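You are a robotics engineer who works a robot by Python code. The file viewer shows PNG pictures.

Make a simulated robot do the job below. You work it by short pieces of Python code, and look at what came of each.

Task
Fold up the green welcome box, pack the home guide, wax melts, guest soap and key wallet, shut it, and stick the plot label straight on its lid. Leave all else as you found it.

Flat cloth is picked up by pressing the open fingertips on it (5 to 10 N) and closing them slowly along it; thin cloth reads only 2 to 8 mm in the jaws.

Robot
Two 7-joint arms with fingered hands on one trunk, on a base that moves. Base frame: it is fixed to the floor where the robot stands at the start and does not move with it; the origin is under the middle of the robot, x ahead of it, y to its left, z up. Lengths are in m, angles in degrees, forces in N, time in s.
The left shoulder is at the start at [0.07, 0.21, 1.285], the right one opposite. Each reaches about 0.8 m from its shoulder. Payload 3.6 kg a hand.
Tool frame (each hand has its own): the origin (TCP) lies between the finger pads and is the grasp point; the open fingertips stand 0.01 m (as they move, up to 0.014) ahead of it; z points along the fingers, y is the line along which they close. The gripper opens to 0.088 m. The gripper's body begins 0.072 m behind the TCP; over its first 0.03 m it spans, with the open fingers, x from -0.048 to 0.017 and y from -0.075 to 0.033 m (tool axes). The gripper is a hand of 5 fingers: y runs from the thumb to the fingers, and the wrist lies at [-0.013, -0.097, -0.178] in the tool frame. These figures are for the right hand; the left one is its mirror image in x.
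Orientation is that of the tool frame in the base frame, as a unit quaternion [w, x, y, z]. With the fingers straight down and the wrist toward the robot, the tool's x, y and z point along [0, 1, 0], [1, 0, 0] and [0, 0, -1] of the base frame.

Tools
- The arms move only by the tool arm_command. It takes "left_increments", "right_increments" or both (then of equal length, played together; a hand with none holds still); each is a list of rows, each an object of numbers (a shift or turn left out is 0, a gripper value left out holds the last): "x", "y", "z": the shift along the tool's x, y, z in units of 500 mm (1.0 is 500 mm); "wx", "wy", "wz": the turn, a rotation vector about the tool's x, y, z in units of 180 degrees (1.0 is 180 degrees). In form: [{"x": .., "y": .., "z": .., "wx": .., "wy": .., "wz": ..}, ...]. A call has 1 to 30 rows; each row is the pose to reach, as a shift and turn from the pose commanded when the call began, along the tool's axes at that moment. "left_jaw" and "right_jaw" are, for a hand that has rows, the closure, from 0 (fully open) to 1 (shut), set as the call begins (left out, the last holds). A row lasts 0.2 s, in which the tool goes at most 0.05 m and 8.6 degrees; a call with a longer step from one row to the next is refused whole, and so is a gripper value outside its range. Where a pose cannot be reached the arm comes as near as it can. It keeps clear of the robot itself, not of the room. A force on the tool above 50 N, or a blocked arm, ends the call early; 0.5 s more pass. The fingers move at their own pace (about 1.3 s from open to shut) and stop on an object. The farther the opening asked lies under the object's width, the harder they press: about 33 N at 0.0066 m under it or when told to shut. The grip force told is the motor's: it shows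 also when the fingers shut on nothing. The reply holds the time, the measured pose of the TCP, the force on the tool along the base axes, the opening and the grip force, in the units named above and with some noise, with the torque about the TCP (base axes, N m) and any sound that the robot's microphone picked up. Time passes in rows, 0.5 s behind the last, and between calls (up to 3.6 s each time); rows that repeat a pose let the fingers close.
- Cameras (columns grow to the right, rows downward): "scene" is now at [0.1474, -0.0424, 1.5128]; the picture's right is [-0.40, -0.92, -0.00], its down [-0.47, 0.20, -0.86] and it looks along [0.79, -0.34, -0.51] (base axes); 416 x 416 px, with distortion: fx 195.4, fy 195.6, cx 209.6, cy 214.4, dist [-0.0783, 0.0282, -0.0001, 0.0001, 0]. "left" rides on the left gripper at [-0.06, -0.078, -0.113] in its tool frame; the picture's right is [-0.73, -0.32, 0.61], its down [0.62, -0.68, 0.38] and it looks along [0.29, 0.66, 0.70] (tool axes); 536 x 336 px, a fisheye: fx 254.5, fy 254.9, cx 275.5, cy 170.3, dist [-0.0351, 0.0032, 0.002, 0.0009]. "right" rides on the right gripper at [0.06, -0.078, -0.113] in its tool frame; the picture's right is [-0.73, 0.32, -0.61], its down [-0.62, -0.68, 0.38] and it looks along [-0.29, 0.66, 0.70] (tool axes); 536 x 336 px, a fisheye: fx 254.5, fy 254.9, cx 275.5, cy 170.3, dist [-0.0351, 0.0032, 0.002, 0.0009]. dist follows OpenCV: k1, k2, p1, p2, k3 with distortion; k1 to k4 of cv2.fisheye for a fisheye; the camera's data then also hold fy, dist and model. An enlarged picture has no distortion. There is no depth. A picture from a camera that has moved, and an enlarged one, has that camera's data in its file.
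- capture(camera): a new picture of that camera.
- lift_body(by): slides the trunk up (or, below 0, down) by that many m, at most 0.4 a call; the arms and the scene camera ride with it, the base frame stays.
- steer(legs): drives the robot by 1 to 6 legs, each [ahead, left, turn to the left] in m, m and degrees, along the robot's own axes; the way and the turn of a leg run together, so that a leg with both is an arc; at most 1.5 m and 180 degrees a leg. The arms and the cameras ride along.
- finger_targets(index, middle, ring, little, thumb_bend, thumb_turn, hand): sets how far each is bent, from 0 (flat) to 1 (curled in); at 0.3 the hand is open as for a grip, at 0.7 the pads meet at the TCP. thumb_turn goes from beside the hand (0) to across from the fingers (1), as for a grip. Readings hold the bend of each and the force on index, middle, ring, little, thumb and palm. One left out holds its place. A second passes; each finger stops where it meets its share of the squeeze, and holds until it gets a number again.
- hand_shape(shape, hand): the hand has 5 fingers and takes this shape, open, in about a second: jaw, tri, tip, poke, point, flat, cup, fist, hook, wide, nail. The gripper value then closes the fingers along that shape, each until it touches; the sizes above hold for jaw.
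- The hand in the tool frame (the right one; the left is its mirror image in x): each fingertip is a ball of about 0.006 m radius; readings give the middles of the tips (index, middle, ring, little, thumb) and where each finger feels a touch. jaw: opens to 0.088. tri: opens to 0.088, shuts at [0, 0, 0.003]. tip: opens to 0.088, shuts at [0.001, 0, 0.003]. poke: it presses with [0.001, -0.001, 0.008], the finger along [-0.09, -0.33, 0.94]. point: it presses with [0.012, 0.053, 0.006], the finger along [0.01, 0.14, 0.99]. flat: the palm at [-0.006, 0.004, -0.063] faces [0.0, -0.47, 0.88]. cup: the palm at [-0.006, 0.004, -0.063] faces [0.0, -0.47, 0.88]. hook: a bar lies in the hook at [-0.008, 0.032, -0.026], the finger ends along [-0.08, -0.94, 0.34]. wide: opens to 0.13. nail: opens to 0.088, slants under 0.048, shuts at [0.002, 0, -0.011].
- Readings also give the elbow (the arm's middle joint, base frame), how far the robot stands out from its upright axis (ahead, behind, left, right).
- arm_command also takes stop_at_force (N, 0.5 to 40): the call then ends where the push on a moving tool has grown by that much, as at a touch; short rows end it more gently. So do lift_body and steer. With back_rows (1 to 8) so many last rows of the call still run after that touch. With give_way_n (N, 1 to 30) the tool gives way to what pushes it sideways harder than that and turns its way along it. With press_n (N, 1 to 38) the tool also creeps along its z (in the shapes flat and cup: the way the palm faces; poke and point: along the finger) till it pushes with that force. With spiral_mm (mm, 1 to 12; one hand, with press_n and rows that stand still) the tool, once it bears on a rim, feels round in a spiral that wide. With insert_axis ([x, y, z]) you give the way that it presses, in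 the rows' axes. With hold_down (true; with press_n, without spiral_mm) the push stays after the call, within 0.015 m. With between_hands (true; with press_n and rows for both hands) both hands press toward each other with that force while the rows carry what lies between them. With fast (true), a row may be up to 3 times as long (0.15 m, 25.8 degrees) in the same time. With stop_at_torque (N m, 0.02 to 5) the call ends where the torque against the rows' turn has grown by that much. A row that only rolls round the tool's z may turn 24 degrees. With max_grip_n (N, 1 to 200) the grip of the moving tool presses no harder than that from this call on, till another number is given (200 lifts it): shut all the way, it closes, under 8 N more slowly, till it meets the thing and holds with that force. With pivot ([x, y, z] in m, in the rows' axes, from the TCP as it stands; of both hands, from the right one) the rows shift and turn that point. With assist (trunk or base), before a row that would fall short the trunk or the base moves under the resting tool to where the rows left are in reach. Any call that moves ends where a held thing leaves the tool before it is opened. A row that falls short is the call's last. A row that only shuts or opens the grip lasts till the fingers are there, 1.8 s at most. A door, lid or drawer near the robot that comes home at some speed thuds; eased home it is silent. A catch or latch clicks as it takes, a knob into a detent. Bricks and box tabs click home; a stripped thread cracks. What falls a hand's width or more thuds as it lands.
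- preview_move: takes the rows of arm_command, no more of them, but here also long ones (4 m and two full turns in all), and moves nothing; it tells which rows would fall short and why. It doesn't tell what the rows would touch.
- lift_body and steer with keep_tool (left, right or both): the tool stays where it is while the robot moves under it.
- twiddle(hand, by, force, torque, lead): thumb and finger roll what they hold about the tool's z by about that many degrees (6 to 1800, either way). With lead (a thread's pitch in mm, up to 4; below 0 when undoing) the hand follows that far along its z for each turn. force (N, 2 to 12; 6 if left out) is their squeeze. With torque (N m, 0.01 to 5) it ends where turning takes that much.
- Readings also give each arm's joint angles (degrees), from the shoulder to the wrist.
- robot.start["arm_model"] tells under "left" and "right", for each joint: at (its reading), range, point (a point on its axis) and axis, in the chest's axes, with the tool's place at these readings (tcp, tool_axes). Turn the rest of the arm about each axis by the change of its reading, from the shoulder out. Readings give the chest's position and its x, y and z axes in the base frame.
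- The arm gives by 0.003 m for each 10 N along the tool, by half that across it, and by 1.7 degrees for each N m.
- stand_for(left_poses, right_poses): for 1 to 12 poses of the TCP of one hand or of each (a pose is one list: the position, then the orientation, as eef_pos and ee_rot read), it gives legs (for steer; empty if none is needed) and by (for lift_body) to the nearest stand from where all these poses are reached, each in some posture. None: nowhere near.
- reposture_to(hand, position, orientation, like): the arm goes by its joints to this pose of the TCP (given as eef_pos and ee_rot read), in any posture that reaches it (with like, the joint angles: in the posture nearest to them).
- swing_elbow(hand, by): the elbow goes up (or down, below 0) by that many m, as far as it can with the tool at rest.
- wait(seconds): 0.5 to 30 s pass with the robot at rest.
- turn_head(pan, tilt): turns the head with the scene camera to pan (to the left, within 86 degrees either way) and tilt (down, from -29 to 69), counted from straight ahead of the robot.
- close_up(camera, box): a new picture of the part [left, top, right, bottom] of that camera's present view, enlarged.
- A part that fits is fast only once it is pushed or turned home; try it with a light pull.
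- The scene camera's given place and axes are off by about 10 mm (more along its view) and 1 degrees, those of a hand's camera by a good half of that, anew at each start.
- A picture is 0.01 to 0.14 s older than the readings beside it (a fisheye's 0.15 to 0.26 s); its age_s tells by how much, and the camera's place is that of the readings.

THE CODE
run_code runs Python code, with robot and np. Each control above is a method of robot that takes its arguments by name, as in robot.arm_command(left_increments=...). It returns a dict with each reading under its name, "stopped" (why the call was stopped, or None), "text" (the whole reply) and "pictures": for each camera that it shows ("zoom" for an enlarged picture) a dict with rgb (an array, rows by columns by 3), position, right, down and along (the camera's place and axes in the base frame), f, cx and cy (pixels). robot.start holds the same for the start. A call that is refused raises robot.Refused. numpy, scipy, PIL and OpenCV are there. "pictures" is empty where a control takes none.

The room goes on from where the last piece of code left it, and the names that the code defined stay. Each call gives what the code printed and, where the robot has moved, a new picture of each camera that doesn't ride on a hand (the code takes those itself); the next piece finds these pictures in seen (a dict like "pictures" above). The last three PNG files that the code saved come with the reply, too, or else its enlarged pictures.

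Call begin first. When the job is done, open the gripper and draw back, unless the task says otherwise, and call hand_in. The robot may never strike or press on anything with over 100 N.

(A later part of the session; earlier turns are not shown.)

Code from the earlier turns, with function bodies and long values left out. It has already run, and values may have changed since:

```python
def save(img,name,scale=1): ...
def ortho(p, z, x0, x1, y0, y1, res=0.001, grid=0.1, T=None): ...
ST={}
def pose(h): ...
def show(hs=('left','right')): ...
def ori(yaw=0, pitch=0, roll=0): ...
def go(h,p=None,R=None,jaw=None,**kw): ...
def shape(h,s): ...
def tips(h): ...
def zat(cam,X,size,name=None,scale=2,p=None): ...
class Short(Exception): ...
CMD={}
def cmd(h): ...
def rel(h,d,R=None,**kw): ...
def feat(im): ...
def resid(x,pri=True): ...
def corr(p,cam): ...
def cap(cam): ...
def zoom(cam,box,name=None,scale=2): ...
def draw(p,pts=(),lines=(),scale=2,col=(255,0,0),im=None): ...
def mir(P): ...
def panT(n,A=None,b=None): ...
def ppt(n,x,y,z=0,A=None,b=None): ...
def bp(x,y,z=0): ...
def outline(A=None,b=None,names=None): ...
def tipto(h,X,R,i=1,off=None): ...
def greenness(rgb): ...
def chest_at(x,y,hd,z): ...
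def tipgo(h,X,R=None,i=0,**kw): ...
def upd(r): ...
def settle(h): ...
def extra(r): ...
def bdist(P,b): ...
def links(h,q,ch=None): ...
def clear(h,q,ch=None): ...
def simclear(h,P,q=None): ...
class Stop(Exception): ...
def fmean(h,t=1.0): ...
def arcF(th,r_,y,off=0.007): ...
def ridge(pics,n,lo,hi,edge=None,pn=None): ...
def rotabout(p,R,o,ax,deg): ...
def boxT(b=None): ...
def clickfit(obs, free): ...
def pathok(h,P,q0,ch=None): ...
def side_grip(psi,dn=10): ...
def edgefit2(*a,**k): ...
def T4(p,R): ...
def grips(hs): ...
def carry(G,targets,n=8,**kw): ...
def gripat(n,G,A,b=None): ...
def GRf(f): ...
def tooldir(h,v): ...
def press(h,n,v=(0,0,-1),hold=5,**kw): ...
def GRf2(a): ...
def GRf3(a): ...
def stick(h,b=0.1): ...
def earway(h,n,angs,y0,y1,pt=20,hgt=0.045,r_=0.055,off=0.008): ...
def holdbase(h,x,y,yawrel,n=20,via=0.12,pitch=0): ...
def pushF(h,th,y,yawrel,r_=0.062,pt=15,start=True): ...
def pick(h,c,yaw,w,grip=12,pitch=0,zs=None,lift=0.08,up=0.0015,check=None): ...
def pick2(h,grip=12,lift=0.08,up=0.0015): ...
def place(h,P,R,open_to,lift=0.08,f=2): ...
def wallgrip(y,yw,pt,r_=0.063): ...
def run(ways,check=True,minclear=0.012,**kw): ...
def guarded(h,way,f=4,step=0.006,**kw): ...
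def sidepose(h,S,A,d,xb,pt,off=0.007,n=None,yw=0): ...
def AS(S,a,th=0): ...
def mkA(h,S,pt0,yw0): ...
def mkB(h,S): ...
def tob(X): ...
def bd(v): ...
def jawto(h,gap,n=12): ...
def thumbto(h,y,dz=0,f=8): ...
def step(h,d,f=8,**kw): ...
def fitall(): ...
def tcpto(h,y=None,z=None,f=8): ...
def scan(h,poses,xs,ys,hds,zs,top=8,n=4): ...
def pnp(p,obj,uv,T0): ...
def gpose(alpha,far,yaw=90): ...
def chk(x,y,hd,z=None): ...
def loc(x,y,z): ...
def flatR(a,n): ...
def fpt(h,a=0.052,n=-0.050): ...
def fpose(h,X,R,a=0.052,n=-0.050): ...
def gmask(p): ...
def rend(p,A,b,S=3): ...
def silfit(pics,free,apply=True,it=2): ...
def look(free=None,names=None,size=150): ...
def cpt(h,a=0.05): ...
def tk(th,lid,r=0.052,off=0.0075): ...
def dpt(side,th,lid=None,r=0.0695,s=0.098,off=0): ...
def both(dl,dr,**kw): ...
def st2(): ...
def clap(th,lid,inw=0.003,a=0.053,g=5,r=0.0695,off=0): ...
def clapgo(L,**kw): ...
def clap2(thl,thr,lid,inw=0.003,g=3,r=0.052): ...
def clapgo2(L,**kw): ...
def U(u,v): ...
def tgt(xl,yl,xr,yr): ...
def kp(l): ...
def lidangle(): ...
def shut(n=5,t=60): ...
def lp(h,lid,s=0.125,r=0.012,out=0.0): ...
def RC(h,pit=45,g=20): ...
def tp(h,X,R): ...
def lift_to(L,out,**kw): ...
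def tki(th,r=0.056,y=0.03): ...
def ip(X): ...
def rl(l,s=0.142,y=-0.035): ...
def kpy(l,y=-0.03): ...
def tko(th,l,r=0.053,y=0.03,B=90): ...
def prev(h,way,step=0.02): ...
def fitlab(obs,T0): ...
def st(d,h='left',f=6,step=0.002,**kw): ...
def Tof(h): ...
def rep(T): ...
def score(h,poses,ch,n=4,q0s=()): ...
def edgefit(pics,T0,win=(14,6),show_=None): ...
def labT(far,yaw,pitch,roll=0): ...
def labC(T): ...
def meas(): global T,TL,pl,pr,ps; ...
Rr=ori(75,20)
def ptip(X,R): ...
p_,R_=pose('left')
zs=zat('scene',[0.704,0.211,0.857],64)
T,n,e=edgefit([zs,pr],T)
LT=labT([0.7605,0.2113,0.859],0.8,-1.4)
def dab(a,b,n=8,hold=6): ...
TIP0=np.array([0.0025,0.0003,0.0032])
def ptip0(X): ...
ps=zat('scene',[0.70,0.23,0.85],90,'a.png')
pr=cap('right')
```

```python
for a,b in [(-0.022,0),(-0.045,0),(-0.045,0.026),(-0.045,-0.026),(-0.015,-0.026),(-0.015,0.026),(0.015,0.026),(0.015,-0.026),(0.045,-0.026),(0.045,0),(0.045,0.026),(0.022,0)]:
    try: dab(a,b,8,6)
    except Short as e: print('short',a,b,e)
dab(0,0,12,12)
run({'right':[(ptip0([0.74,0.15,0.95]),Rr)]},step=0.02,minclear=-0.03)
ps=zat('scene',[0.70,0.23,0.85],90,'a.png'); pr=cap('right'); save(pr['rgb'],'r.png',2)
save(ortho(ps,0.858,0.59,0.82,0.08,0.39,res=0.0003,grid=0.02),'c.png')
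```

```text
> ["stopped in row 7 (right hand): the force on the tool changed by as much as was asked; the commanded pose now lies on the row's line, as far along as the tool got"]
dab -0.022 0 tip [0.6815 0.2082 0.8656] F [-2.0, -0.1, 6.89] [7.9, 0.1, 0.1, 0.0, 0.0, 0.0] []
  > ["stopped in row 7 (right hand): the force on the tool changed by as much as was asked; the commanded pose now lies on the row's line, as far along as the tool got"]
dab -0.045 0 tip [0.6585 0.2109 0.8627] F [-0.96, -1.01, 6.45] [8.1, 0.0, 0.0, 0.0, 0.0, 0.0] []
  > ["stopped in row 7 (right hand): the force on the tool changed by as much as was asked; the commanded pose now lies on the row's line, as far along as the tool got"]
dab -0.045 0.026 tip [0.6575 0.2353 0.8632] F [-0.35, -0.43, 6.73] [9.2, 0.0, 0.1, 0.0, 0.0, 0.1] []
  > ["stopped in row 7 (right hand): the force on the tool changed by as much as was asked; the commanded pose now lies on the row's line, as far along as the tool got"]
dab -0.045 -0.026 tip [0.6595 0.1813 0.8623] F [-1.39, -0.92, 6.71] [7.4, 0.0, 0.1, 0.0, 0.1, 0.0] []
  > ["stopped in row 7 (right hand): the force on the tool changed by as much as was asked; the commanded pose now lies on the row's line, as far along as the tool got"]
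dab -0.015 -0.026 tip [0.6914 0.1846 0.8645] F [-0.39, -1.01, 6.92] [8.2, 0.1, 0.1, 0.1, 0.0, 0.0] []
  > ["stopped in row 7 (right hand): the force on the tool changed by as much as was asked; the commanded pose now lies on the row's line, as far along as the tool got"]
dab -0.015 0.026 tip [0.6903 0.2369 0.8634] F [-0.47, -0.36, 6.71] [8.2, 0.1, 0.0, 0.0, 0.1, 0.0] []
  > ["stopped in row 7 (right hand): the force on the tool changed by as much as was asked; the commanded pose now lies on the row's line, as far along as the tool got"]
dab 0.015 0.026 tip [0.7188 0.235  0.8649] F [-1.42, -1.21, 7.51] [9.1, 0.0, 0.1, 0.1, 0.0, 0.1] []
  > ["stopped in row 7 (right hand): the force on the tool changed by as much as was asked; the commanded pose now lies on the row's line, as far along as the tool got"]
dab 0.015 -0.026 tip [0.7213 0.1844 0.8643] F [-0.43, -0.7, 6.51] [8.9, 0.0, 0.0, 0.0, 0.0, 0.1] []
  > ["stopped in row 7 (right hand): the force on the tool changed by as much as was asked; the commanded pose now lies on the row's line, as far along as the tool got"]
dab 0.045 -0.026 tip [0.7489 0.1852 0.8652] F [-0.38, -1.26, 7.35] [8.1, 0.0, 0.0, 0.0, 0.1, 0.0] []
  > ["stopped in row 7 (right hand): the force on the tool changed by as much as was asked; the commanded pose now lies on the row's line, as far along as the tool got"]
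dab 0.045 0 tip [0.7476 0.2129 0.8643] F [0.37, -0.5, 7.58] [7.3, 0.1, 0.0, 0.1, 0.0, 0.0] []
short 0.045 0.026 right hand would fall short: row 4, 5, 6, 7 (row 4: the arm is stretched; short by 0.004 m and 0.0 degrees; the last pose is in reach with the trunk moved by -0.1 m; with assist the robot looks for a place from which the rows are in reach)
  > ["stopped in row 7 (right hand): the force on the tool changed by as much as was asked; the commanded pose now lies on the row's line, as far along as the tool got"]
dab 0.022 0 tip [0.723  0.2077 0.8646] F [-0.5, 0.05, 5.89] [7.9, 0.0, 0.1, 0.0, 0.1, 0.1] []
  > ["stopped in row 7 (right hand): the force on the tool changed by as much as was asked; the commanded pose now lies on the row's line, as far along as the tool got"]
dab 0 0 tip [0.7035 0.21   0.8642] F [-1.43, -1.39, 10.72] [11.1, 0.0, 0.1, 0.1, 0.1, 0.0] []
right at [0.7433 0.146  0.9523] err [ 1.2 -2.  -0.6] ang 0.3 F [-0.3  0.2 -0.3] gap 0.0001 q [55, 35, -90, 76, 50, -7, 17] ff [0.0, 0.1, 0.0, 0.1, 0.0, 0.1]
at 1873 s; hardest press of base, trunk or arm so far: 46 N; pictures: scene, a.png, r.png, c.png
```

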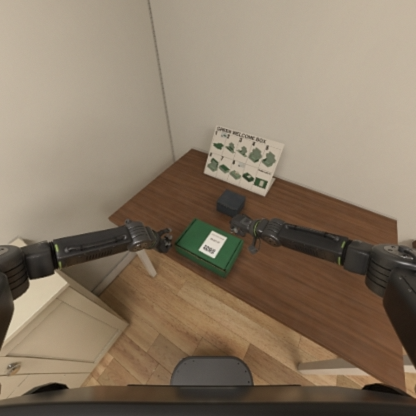

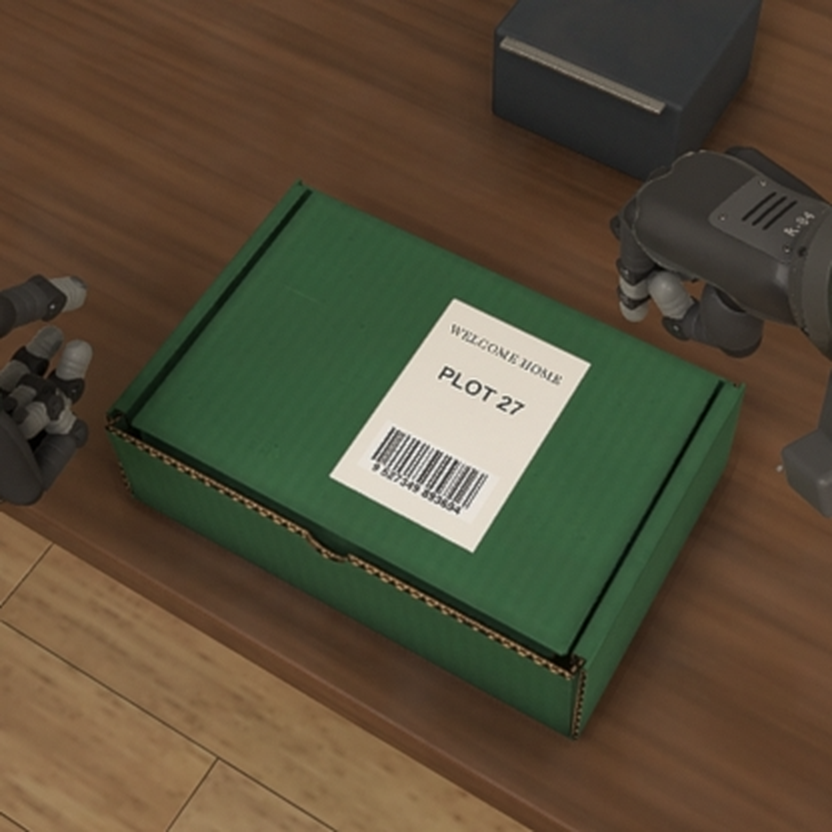

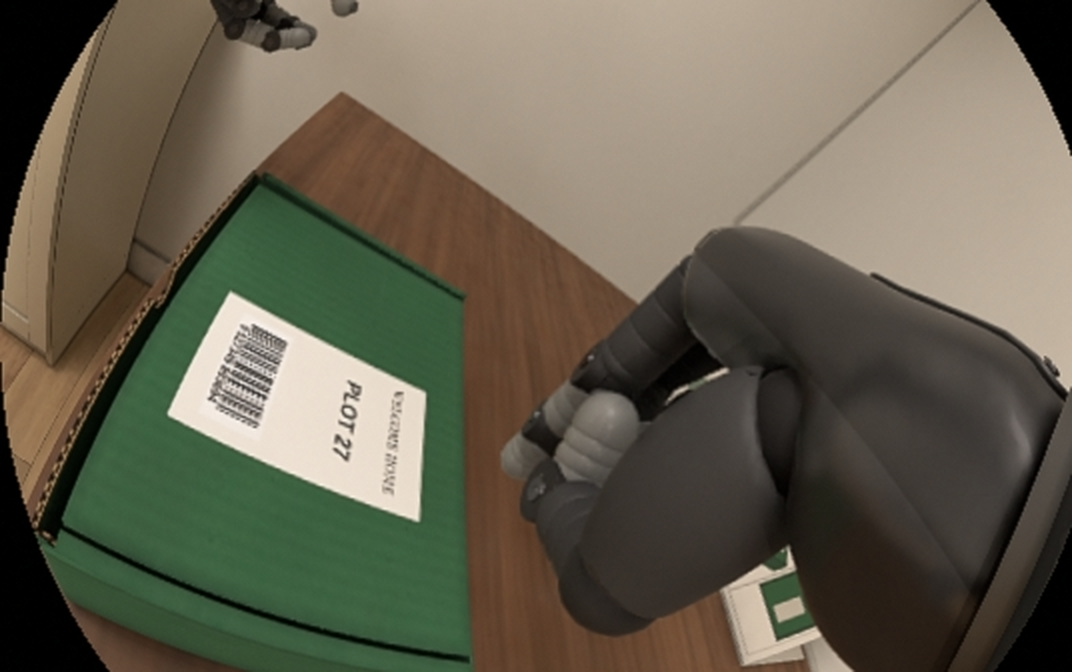

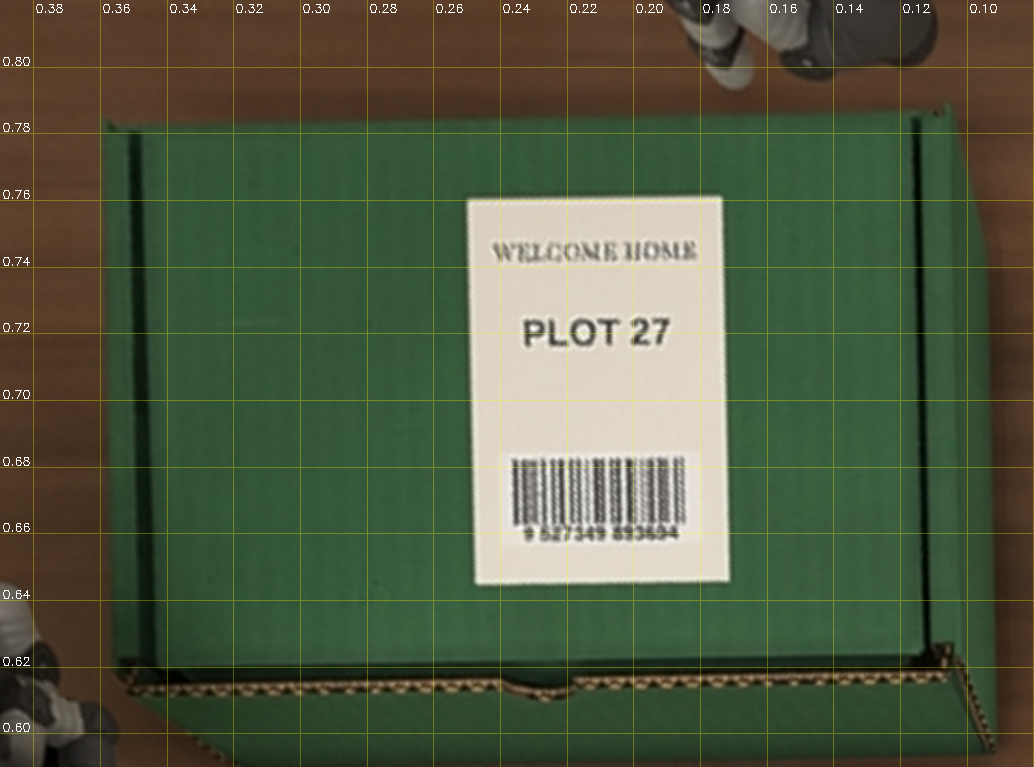

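```python
Rl=side_grip(1.0,15)
go('left',[0.56,0.30,0.95],Rl,jaw=1.0,step=0.02,max_grip_n=10)
r=upd(robot.lift_body(by=-0.05,keep_tool='both')); CMD.clear(); show()
way=[([0.575,0.275,0.90],Rl),([0.585,0.272,0.847],Rl)]
print(prev('left',way))
run({'left':way},step=0.012,minclear=0.0)
X=LT[:3,:3]@[0.045,0.026,0]+LT[:3,3]
run({'right':[(ptip0(X+[0,-0.02,0.06]),Rr),(ptip0(X+[0,0,0.022]),Rr)]},step=0.015,minclear=-0.03,hold=1)
try: run({'right':[(ptip0(X+[0,0,0.002]),Rr)]},step=0.003,stop_at_force=2.5,minclear=-0.03,quiet=True)
except Stop as e: print(e)
press('right',8,hold=6,minclear=-0.03)
print(tips('right')[0],tips('left'))
ps=zat('scene',[0.68,0.23,0.85],90,'a.png'); pl=cap('left'); save(pl['rgb'],'l.png',2)
```

```text
left at [0.5613 0.3015 0.9496] err [ 1.3  1.5 -0.4] ang 0.2 F [-0.5  0.5  0. ] gap 0.0 q [46, 49, -89, 102, 20, -37, -128] ff [0.0, 0.0, 0.0, 0.0, 0.1, 0.1] 
left p [0.5612 0.3017 0.9499] z [ 0.97  0.01 -0.26] y [-0.26 -0.   -0.97] F [ 0.8 -0.4  0.4] gap 0.0 q [50.5, 52.8, -88.3, 110.5, 26.0, -42.2, -130.1] ff [0.0, 0.0, 0.1, 0.1, 0.0, 0.0]
right p [0.7436 0.1458 0.9527] z [ 0.09  0.33 -0.94] y [0.24 0.91 0.34] F [-0.  -0.6 -0.4] gap 0.0001 q [57.1, 39.6, -86.0, 85.0, 50.1, -14.8, 17.4] ff [0.1, 0.0, 0.0, 0.1, 0.0, 0.1]
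t 1876.0 rob [ 0.1962 -0.0909 31.1   ] chest z 1.3315 stopped None
every row is in reach
left at [0.5836 0.2716 0.8458] err [-1.4 -0.4 -1.2] ang 0.2 F [-0.2  0.9  0.2] gap 0.0 q [41, 38, -89, 90, 14, -34, -125] ff [0.0, 0.0, 0.0, 0.1, 0.1, 0.0] 
right at [0.7505 0.2368 0.8851] err [0.3 1.6 1.5] ang 0.2 F [-0.2  0.4  0.5] gap 0.0001 q [66, 14, -114, 50, 70, 5, 18] ff [0.0, 0.0, 0.1, 0.0, 0.0, 0.0] 
  > ["stopped in row 7 (right hand): the force on the tool changed by as much as was asked; the commanded pose now lies on the row's line, as far along as the tool got"]
right at [0.7506 0.2367 0.8677] err [-1.3  0.2 -1.3] ang 0.2 F [0.3 0.1 7.3] gap 0.0001 q [66, 9, -122, 43, 69, 11, 27] ff [7.4, 0.0, 0.0, 0.0, 0.0, 0.1] 
[0.7493 0.2395 0.8653] [[0.5864 0.2791 0.8451]
 [0.587  0.2649 0.8462]
 [0.5322 0.2495 0.8646]
 [0.5294 0.2393 0.8681]
 [0.587  0.2715 0.8488]]
at 1886 s; hardest press of base, trunk or arm so far: 46 N; pictures: scene, a.png, l.png
```

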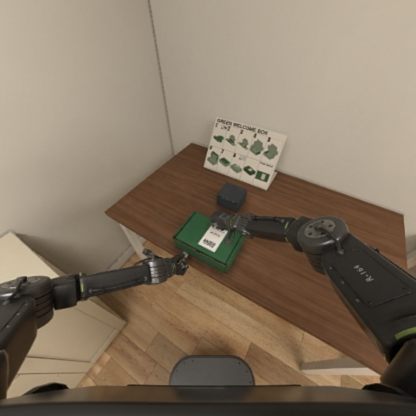

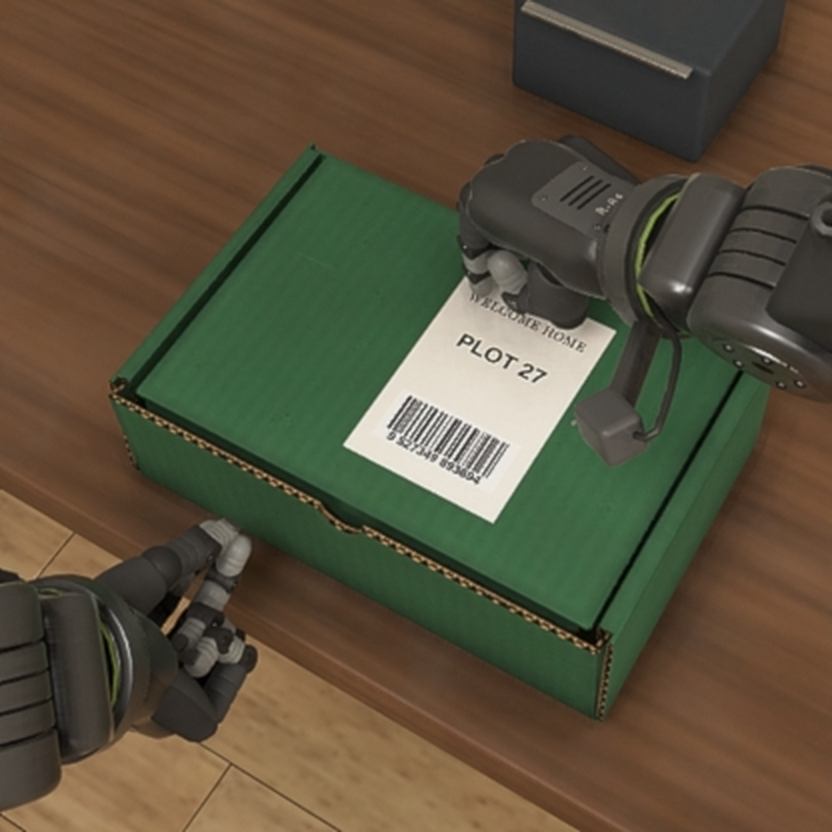

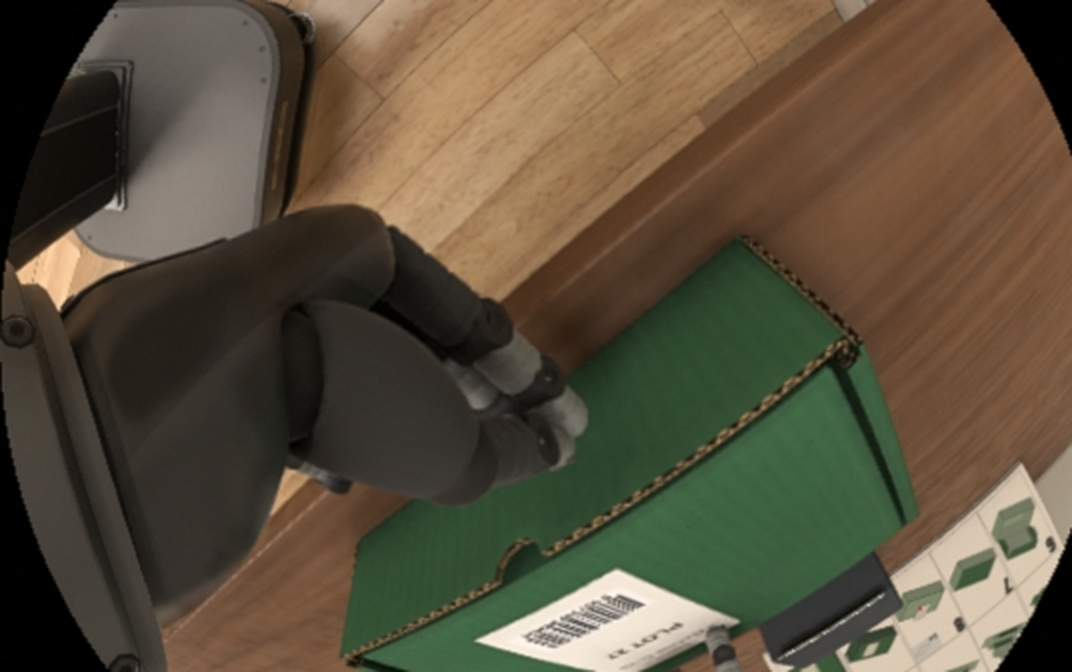

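```python
CMD.pop('left',None)
go('left',[0.596,0.256,0.845],Rl,step=0.005,minclear=-0.02)
try: guarded('left',[([0.614,0.256,0.845],Rl)],f=4,step=0.0015,minclear=-0.03)
except Stop as e: print(e)
upd(robot.wait(seconds=0.5)); show(); print(ST.get('left_mean force'),ST.get('right_mean force'),tips('left')[[0,1,4]])
ps=zat('scene',[0.68,0.23,0.85],90,'a.png')
save(ortho(ps,0.858,0.59,0.82,0.08,0.39,res=0.0003,grid=0.02),'c.png')
```

```text
left at [0.5965 0.2576 0.8446] err [ 0.5  1.6 -0.4] ang 0.2 F [0.3 0.7 0.5] gap 0.0 q [41, 35, -89, 88, 14, -35, -125] ff [0.0, 0.0, 0.1, 0.0, 0.0, 0.0] 
  > ["stopped in row 12 (left hand): the force on the tool changed by as much as was asked; the commanded pose now lies on the row's line, as far along as the tool got"]
left at [0.6093 0.2553 0.844 ] err [-4.7 -0.7 -1. ] ang 0.5 F [-1.1 -0.1 -0.2] gap 0.0 q [42, 33, -89, 85, 15, -35, -125] ff [0.0, 0.0, 0.0, 0.1, 0.0, 0.0] STOP
None
guard
left p [0.6094 0.2556 0.8441] z [ 0.97  0.03 -0.26] y [-0.26 -0.   -0.97] F [0.3 0.5 0.1] gap 0.0 q [42.5, 33.1, -88.9, 85.2, 15.1, -35.2, -125.1] ff [0.0, 0.0, 0.0, 0.0, 0.0, 0.1]
right p [0.7508 0.236  0.8682] z [ 0.09  0.34 -0.94] y [0.24 0.91 0.35] F [-1.   0.3  8.4] gap 0.0001 q [66.0, 9.1, -122.8, 42.8, 68.6, 10.8, 27.4] ff [9.4, 0.0, 0.0, 0.0, 0.1, 0.0]
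t 1891.3 rob [ 0.1964 -0.0909 31.1   ] chest z 1.3314 stopped None
[-0.4, 0.26, -0.21] [0.18, 0.31, 9.18] [[0.6115 0.2617 0.8444]
 [0.6114 0.247  0.8432]
 [0.6118 0.2552 0.847 ]]
at 1891 s; hardest press of base, trunk or arm so far: 46 N; pictures: scene, a.png, c.png
```

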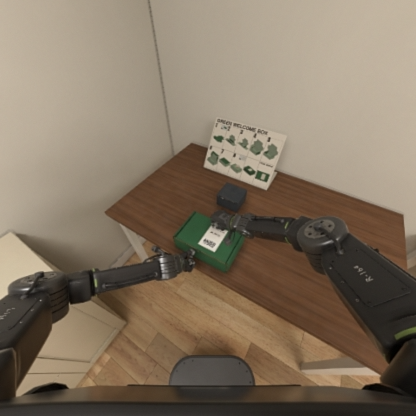

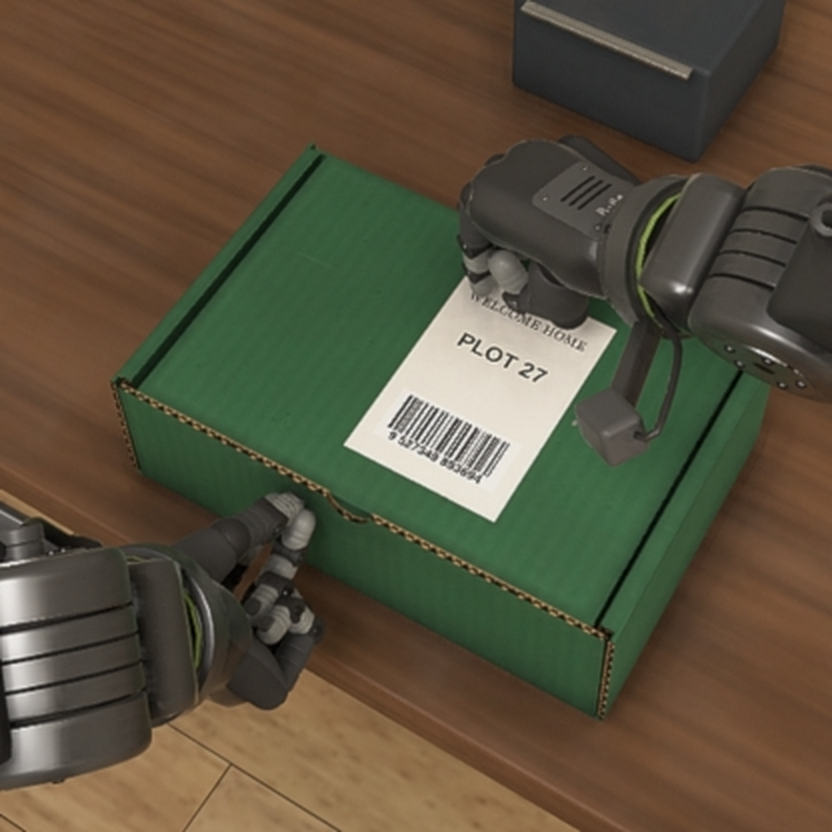

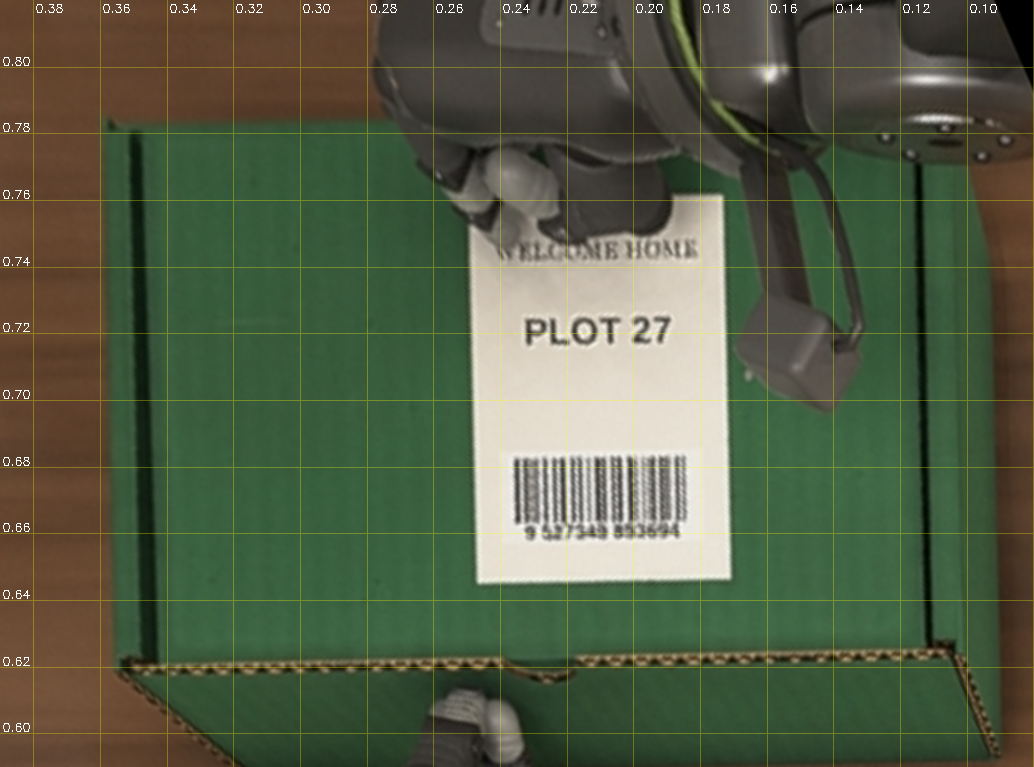

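```python
CMD.clear()
run({'left':[([0.585,0.258,0.847],Rl),([0.56,0.29,0.90],Rl),([0.56,0.36,0.96],Rl)]},step=0.012,minclear=-0.03)
p_,R_=pose('right'); run({'right':[(p_+[0,0,0.02],Rr)]},step=0.005,minclear=-0.03,quiet=True)
X=LT[:3,3]
run({'right':[(ptip0(X+[0,0,0.022]),Rr)]},step=0.015,minclear=-0.03,hold=1,quiet=True)
a0=zat('scene',[0.70,0.23,0.85],90); save(ortho(a0,0.858,0.59,0.82,0.08,0.39,res=0.0003,grid=0.02),'c0.png')
try: run({'right':[(ptip0(X+[0,0,0.002]),Rr)]},step=0.003,stop_at_force=2.5,minclear=-0.03,quiet=True)
except Stop as e: print(e)
press('right',4,hold=4,minclear=-0.03); print(tips('right')[0])
rel('right',[0.008,0,0],press_n=4,insert_axis=tooldir('right',(0,0,-1)),step=0.001,minclear=-0.03); print(tips('right')[0])
CMD.clear(); p_,R_=pose('right'); run({'right':[(p_+[0,0,0.02],Rr)]},step=0.005,minclear=-0.03,quiet=True)
run({'right':[(ptip0([0.76,0.08,0.97]),Rr)]},step=0.02,minclear=-0.03)
ps=zat('scene',[0.70,0.23,0.85],90,'a.png')
save(ortho(ps,0.858,0.59,0.82,0.08,0.39,res=0.0003,grid=0.02),'c.png')
```

```text
left at [0.5596 0.3588 0.9613] err [-0.4 -1.2  1.3] ang 0.2 F [-0.5  0.4  0.2] gap 0.0 q [58, 57, -93, 105, 37, -34, -139] ff [0.0, 0.0, 0.0, 0.1, 0.1, 0.0] 
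  > ["stopped in row 7 (right hand): the force on the tool changed by as much as was asked; the commanded pose now lies on the row's line, as far along as the tool got"]
right at [0.7055 0.2077 0.8669] err [-0.9 -0.4 -0.5] ang 0.1 F [0.1 1.3 4.7] gap 0.0001 q [44, 22, -76, 65, 45, -11, 8] ff [4.2, 0.1, 0.0, 0.0, 0.0, 0.1] 
[0.7038 0.21   0.8635]
right at [0.7131 0.2079 0.8667] err [-0.4  0.3 -0.2] ang 0.2 F [-2.1 -0.3  5.5] gap 0.0001 q [47, 22, -80, 63, 49, -9, 8] ff [5.6, 0.0, 0.0, 0.0, 0.0, 0.0] 
[0.711  0.2096 0.8642]
right at [0.7623 0.0779 0.9737] err [ 0.3 -0.1  0.8] ang 0.2 F [-0.4 -0.3 -0.5] gap 0.0001 q [57, 52, -85, 93, 67, -13, 1] ff [0.0, 0.0, 0.0, 0.0, 0.1, 0.0]
at 1913 s; hardest press of base, trunk or arm so far: 46 N; pictures: scene, c0.png, a.png, c.png
```

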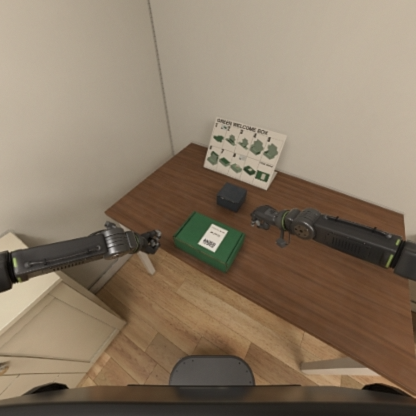

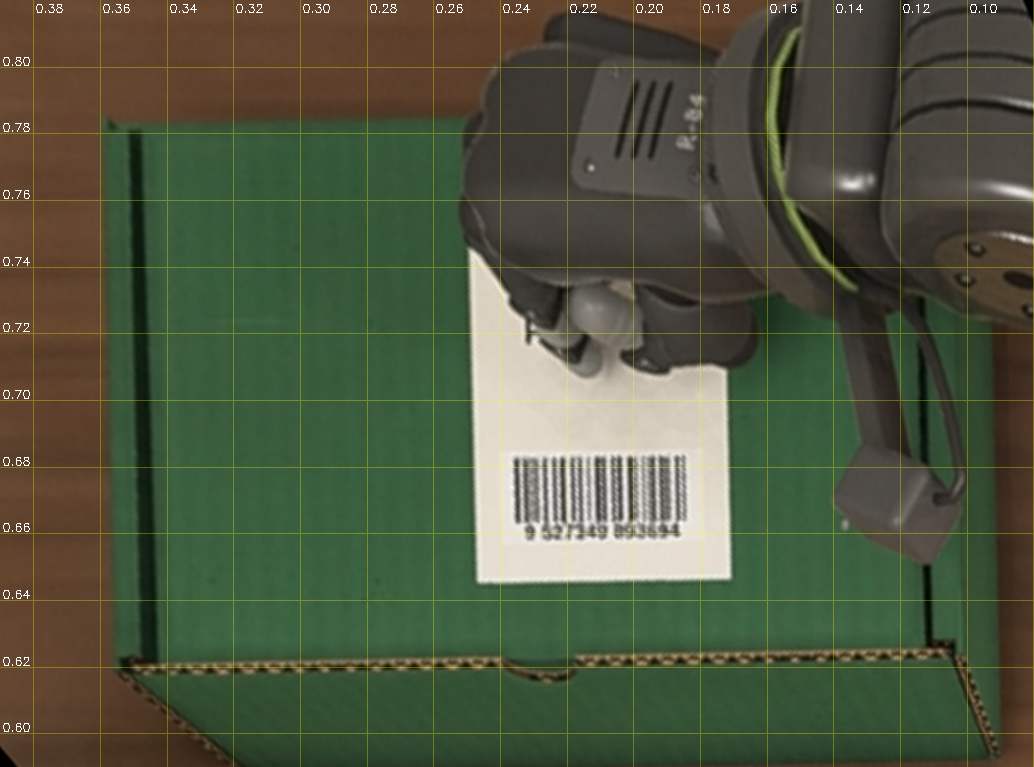

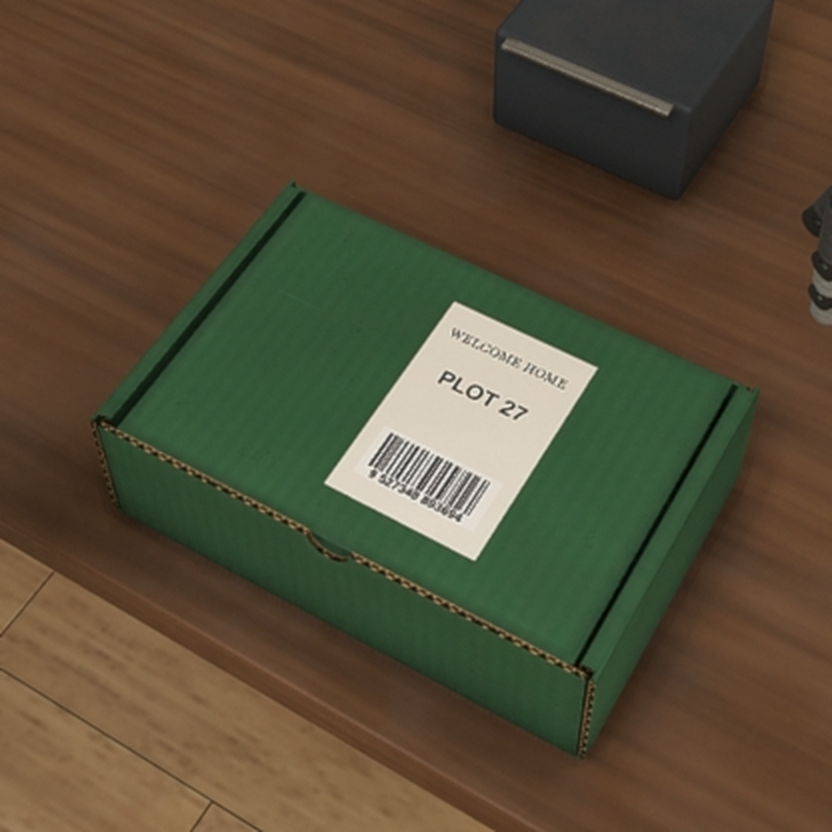

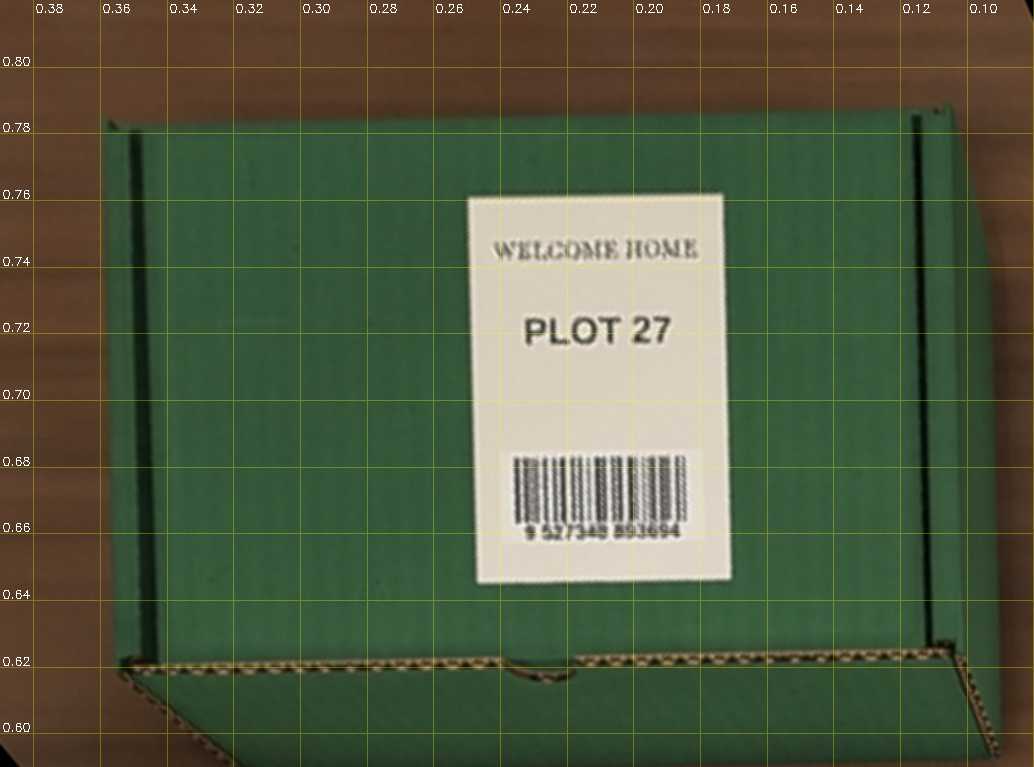

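```python
CMD.clear()
way={'right':[(np.array([0.70,-0.12,1.02]),ori(55,25))],'left':[(np.array([0.53,0.40,1.02]),side_grip(15,15))]}
for h in way: print(prev(h,way[h]))
run(way,step=0.025)
shape('right','jaw'); shape('left','jaw')
run({h:[cmd(h)] for h in('left','right')},jaw={'left':0,'right':0},hold=6)
print(chk(0.1,-0.09,31))
r=upd(robot.steer(legs=[[-0.1,0.0,0.0]])); CMD.clear()
upd(robot.wait(seconds=25)); show()
upd(robot.turn_head(pan=-5,tilt=38))
ps=zat('scene',[0.70,0.23,0.85],76,'a.png')
p=cap('scene'); save(p['rgb'],'s.png',2)
save(robot.start['pictures']['scene']['rgb'],'s0.png',2)
```

```text
every row is in reach
every row is in reach
right at [ 0.6987 -0.1199  1.0182] err [-1.3  0.1 -1.8] ang 0.3 F [-0.5  0.5 -1.5] gap 0.0001 q [-45, 77, 7, 128, -8, -15, 72] ff [0.0, 0.1, 0.0, 0.0, 0.0, 0.1] 
left at [0.5289 0.3985 1.0213] err [-1.1 -1.5  1.3] ang 0.3 F [-0.2  0.5  0.1] gap 0.0 q [60, 66, -88, 116, 35, -46, -126] ff [0.0, 0.0, 0.0, 0.0, 0.0, 0.1] 
left at [0.5287 0.3986 1.0216] err [-1.3 -1.4  1.6] ang 0.3 F [-0.2 -0.4 -0.4] gap 0.0869 q [60, 66, -88, 116, 36, -46, -126] ff [0.1, 0.0, 0.1, 0.0, 0.0, 0.0] 
right at [ 0.6986 -0.1199  1.0181] err [-1.4  0.1 -1.9] ang 0.3 F [0.1 0.2 0. ] gap 0.0804 q [-44, 77, 7, 128, -8, -15, 72] ff [0.0, 0.0, 0.0, 0.0, 0.0, 0.0] 
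[('left', (0.2685354215669712, 'palm', 'box')), ('right', (0.2776512601781673, 'palm', 'table'))]
left p [0.4432 0.3473 1.0207] z [ 0.93  0.25 -0.26] y [-0.25 -0.07 -0.97] F [0.  0.4 0.1] gap 0.0869 q [59.9, 65.9, -87.7, 115.9, 36.0, -45.6, -126.4] ff [0.1, 0.0, 0.1, 0.0, 0.0, 0.1]
right p [ 0.6118 -0.1731  1.0174] z [ 0.24  0.35 -0.91] y [0.52 0.74 0.42] F [ 0.1 -1.1 -0.8] gap 0.0804 q [-44.5, 76.8, 7.0, 128.1, -8.2, -14.7, 71.7] ff [0.0, 0.0, 0.1, 0.0, 0.1, 0.0]
t 1950.1 rob [ 0.1119 -0.1366 31.1   ] chest z 1.3315 stopped None
at 1952 s; hardest press of base, trunk or arm so far: 46 N; pictures: scene, a.png, s.png, s0.png
```

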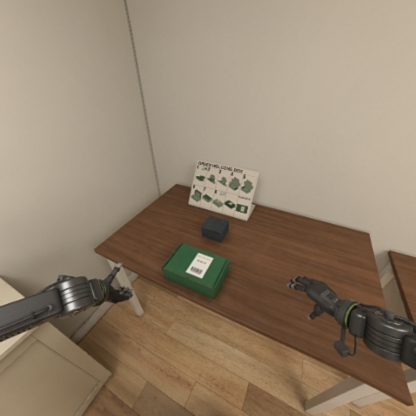

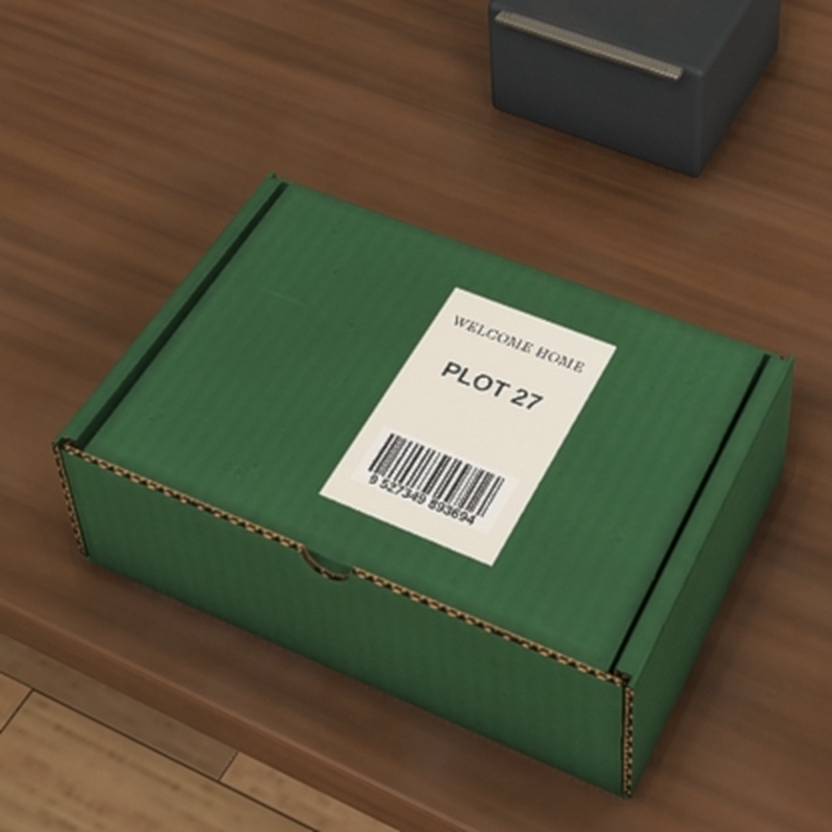

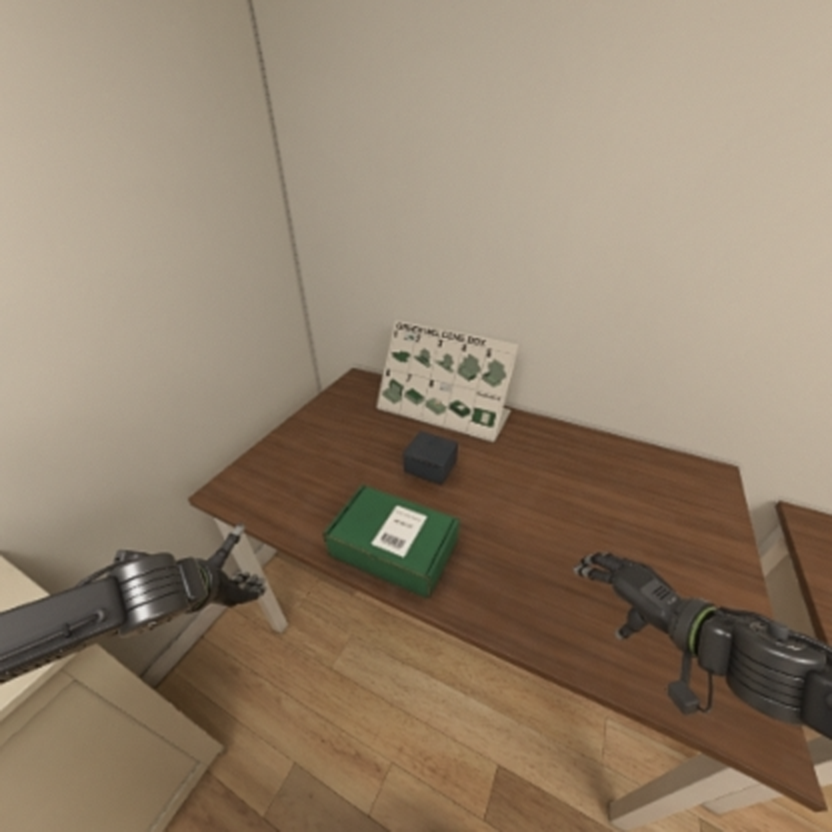

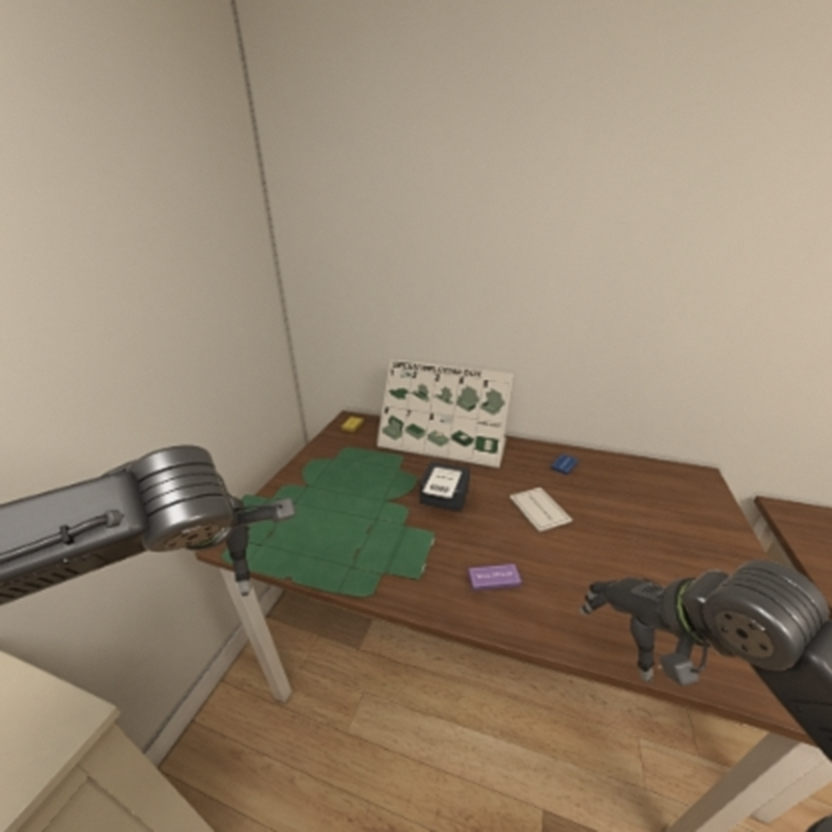

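Request:
hand_in()

```text
Handed in.
```

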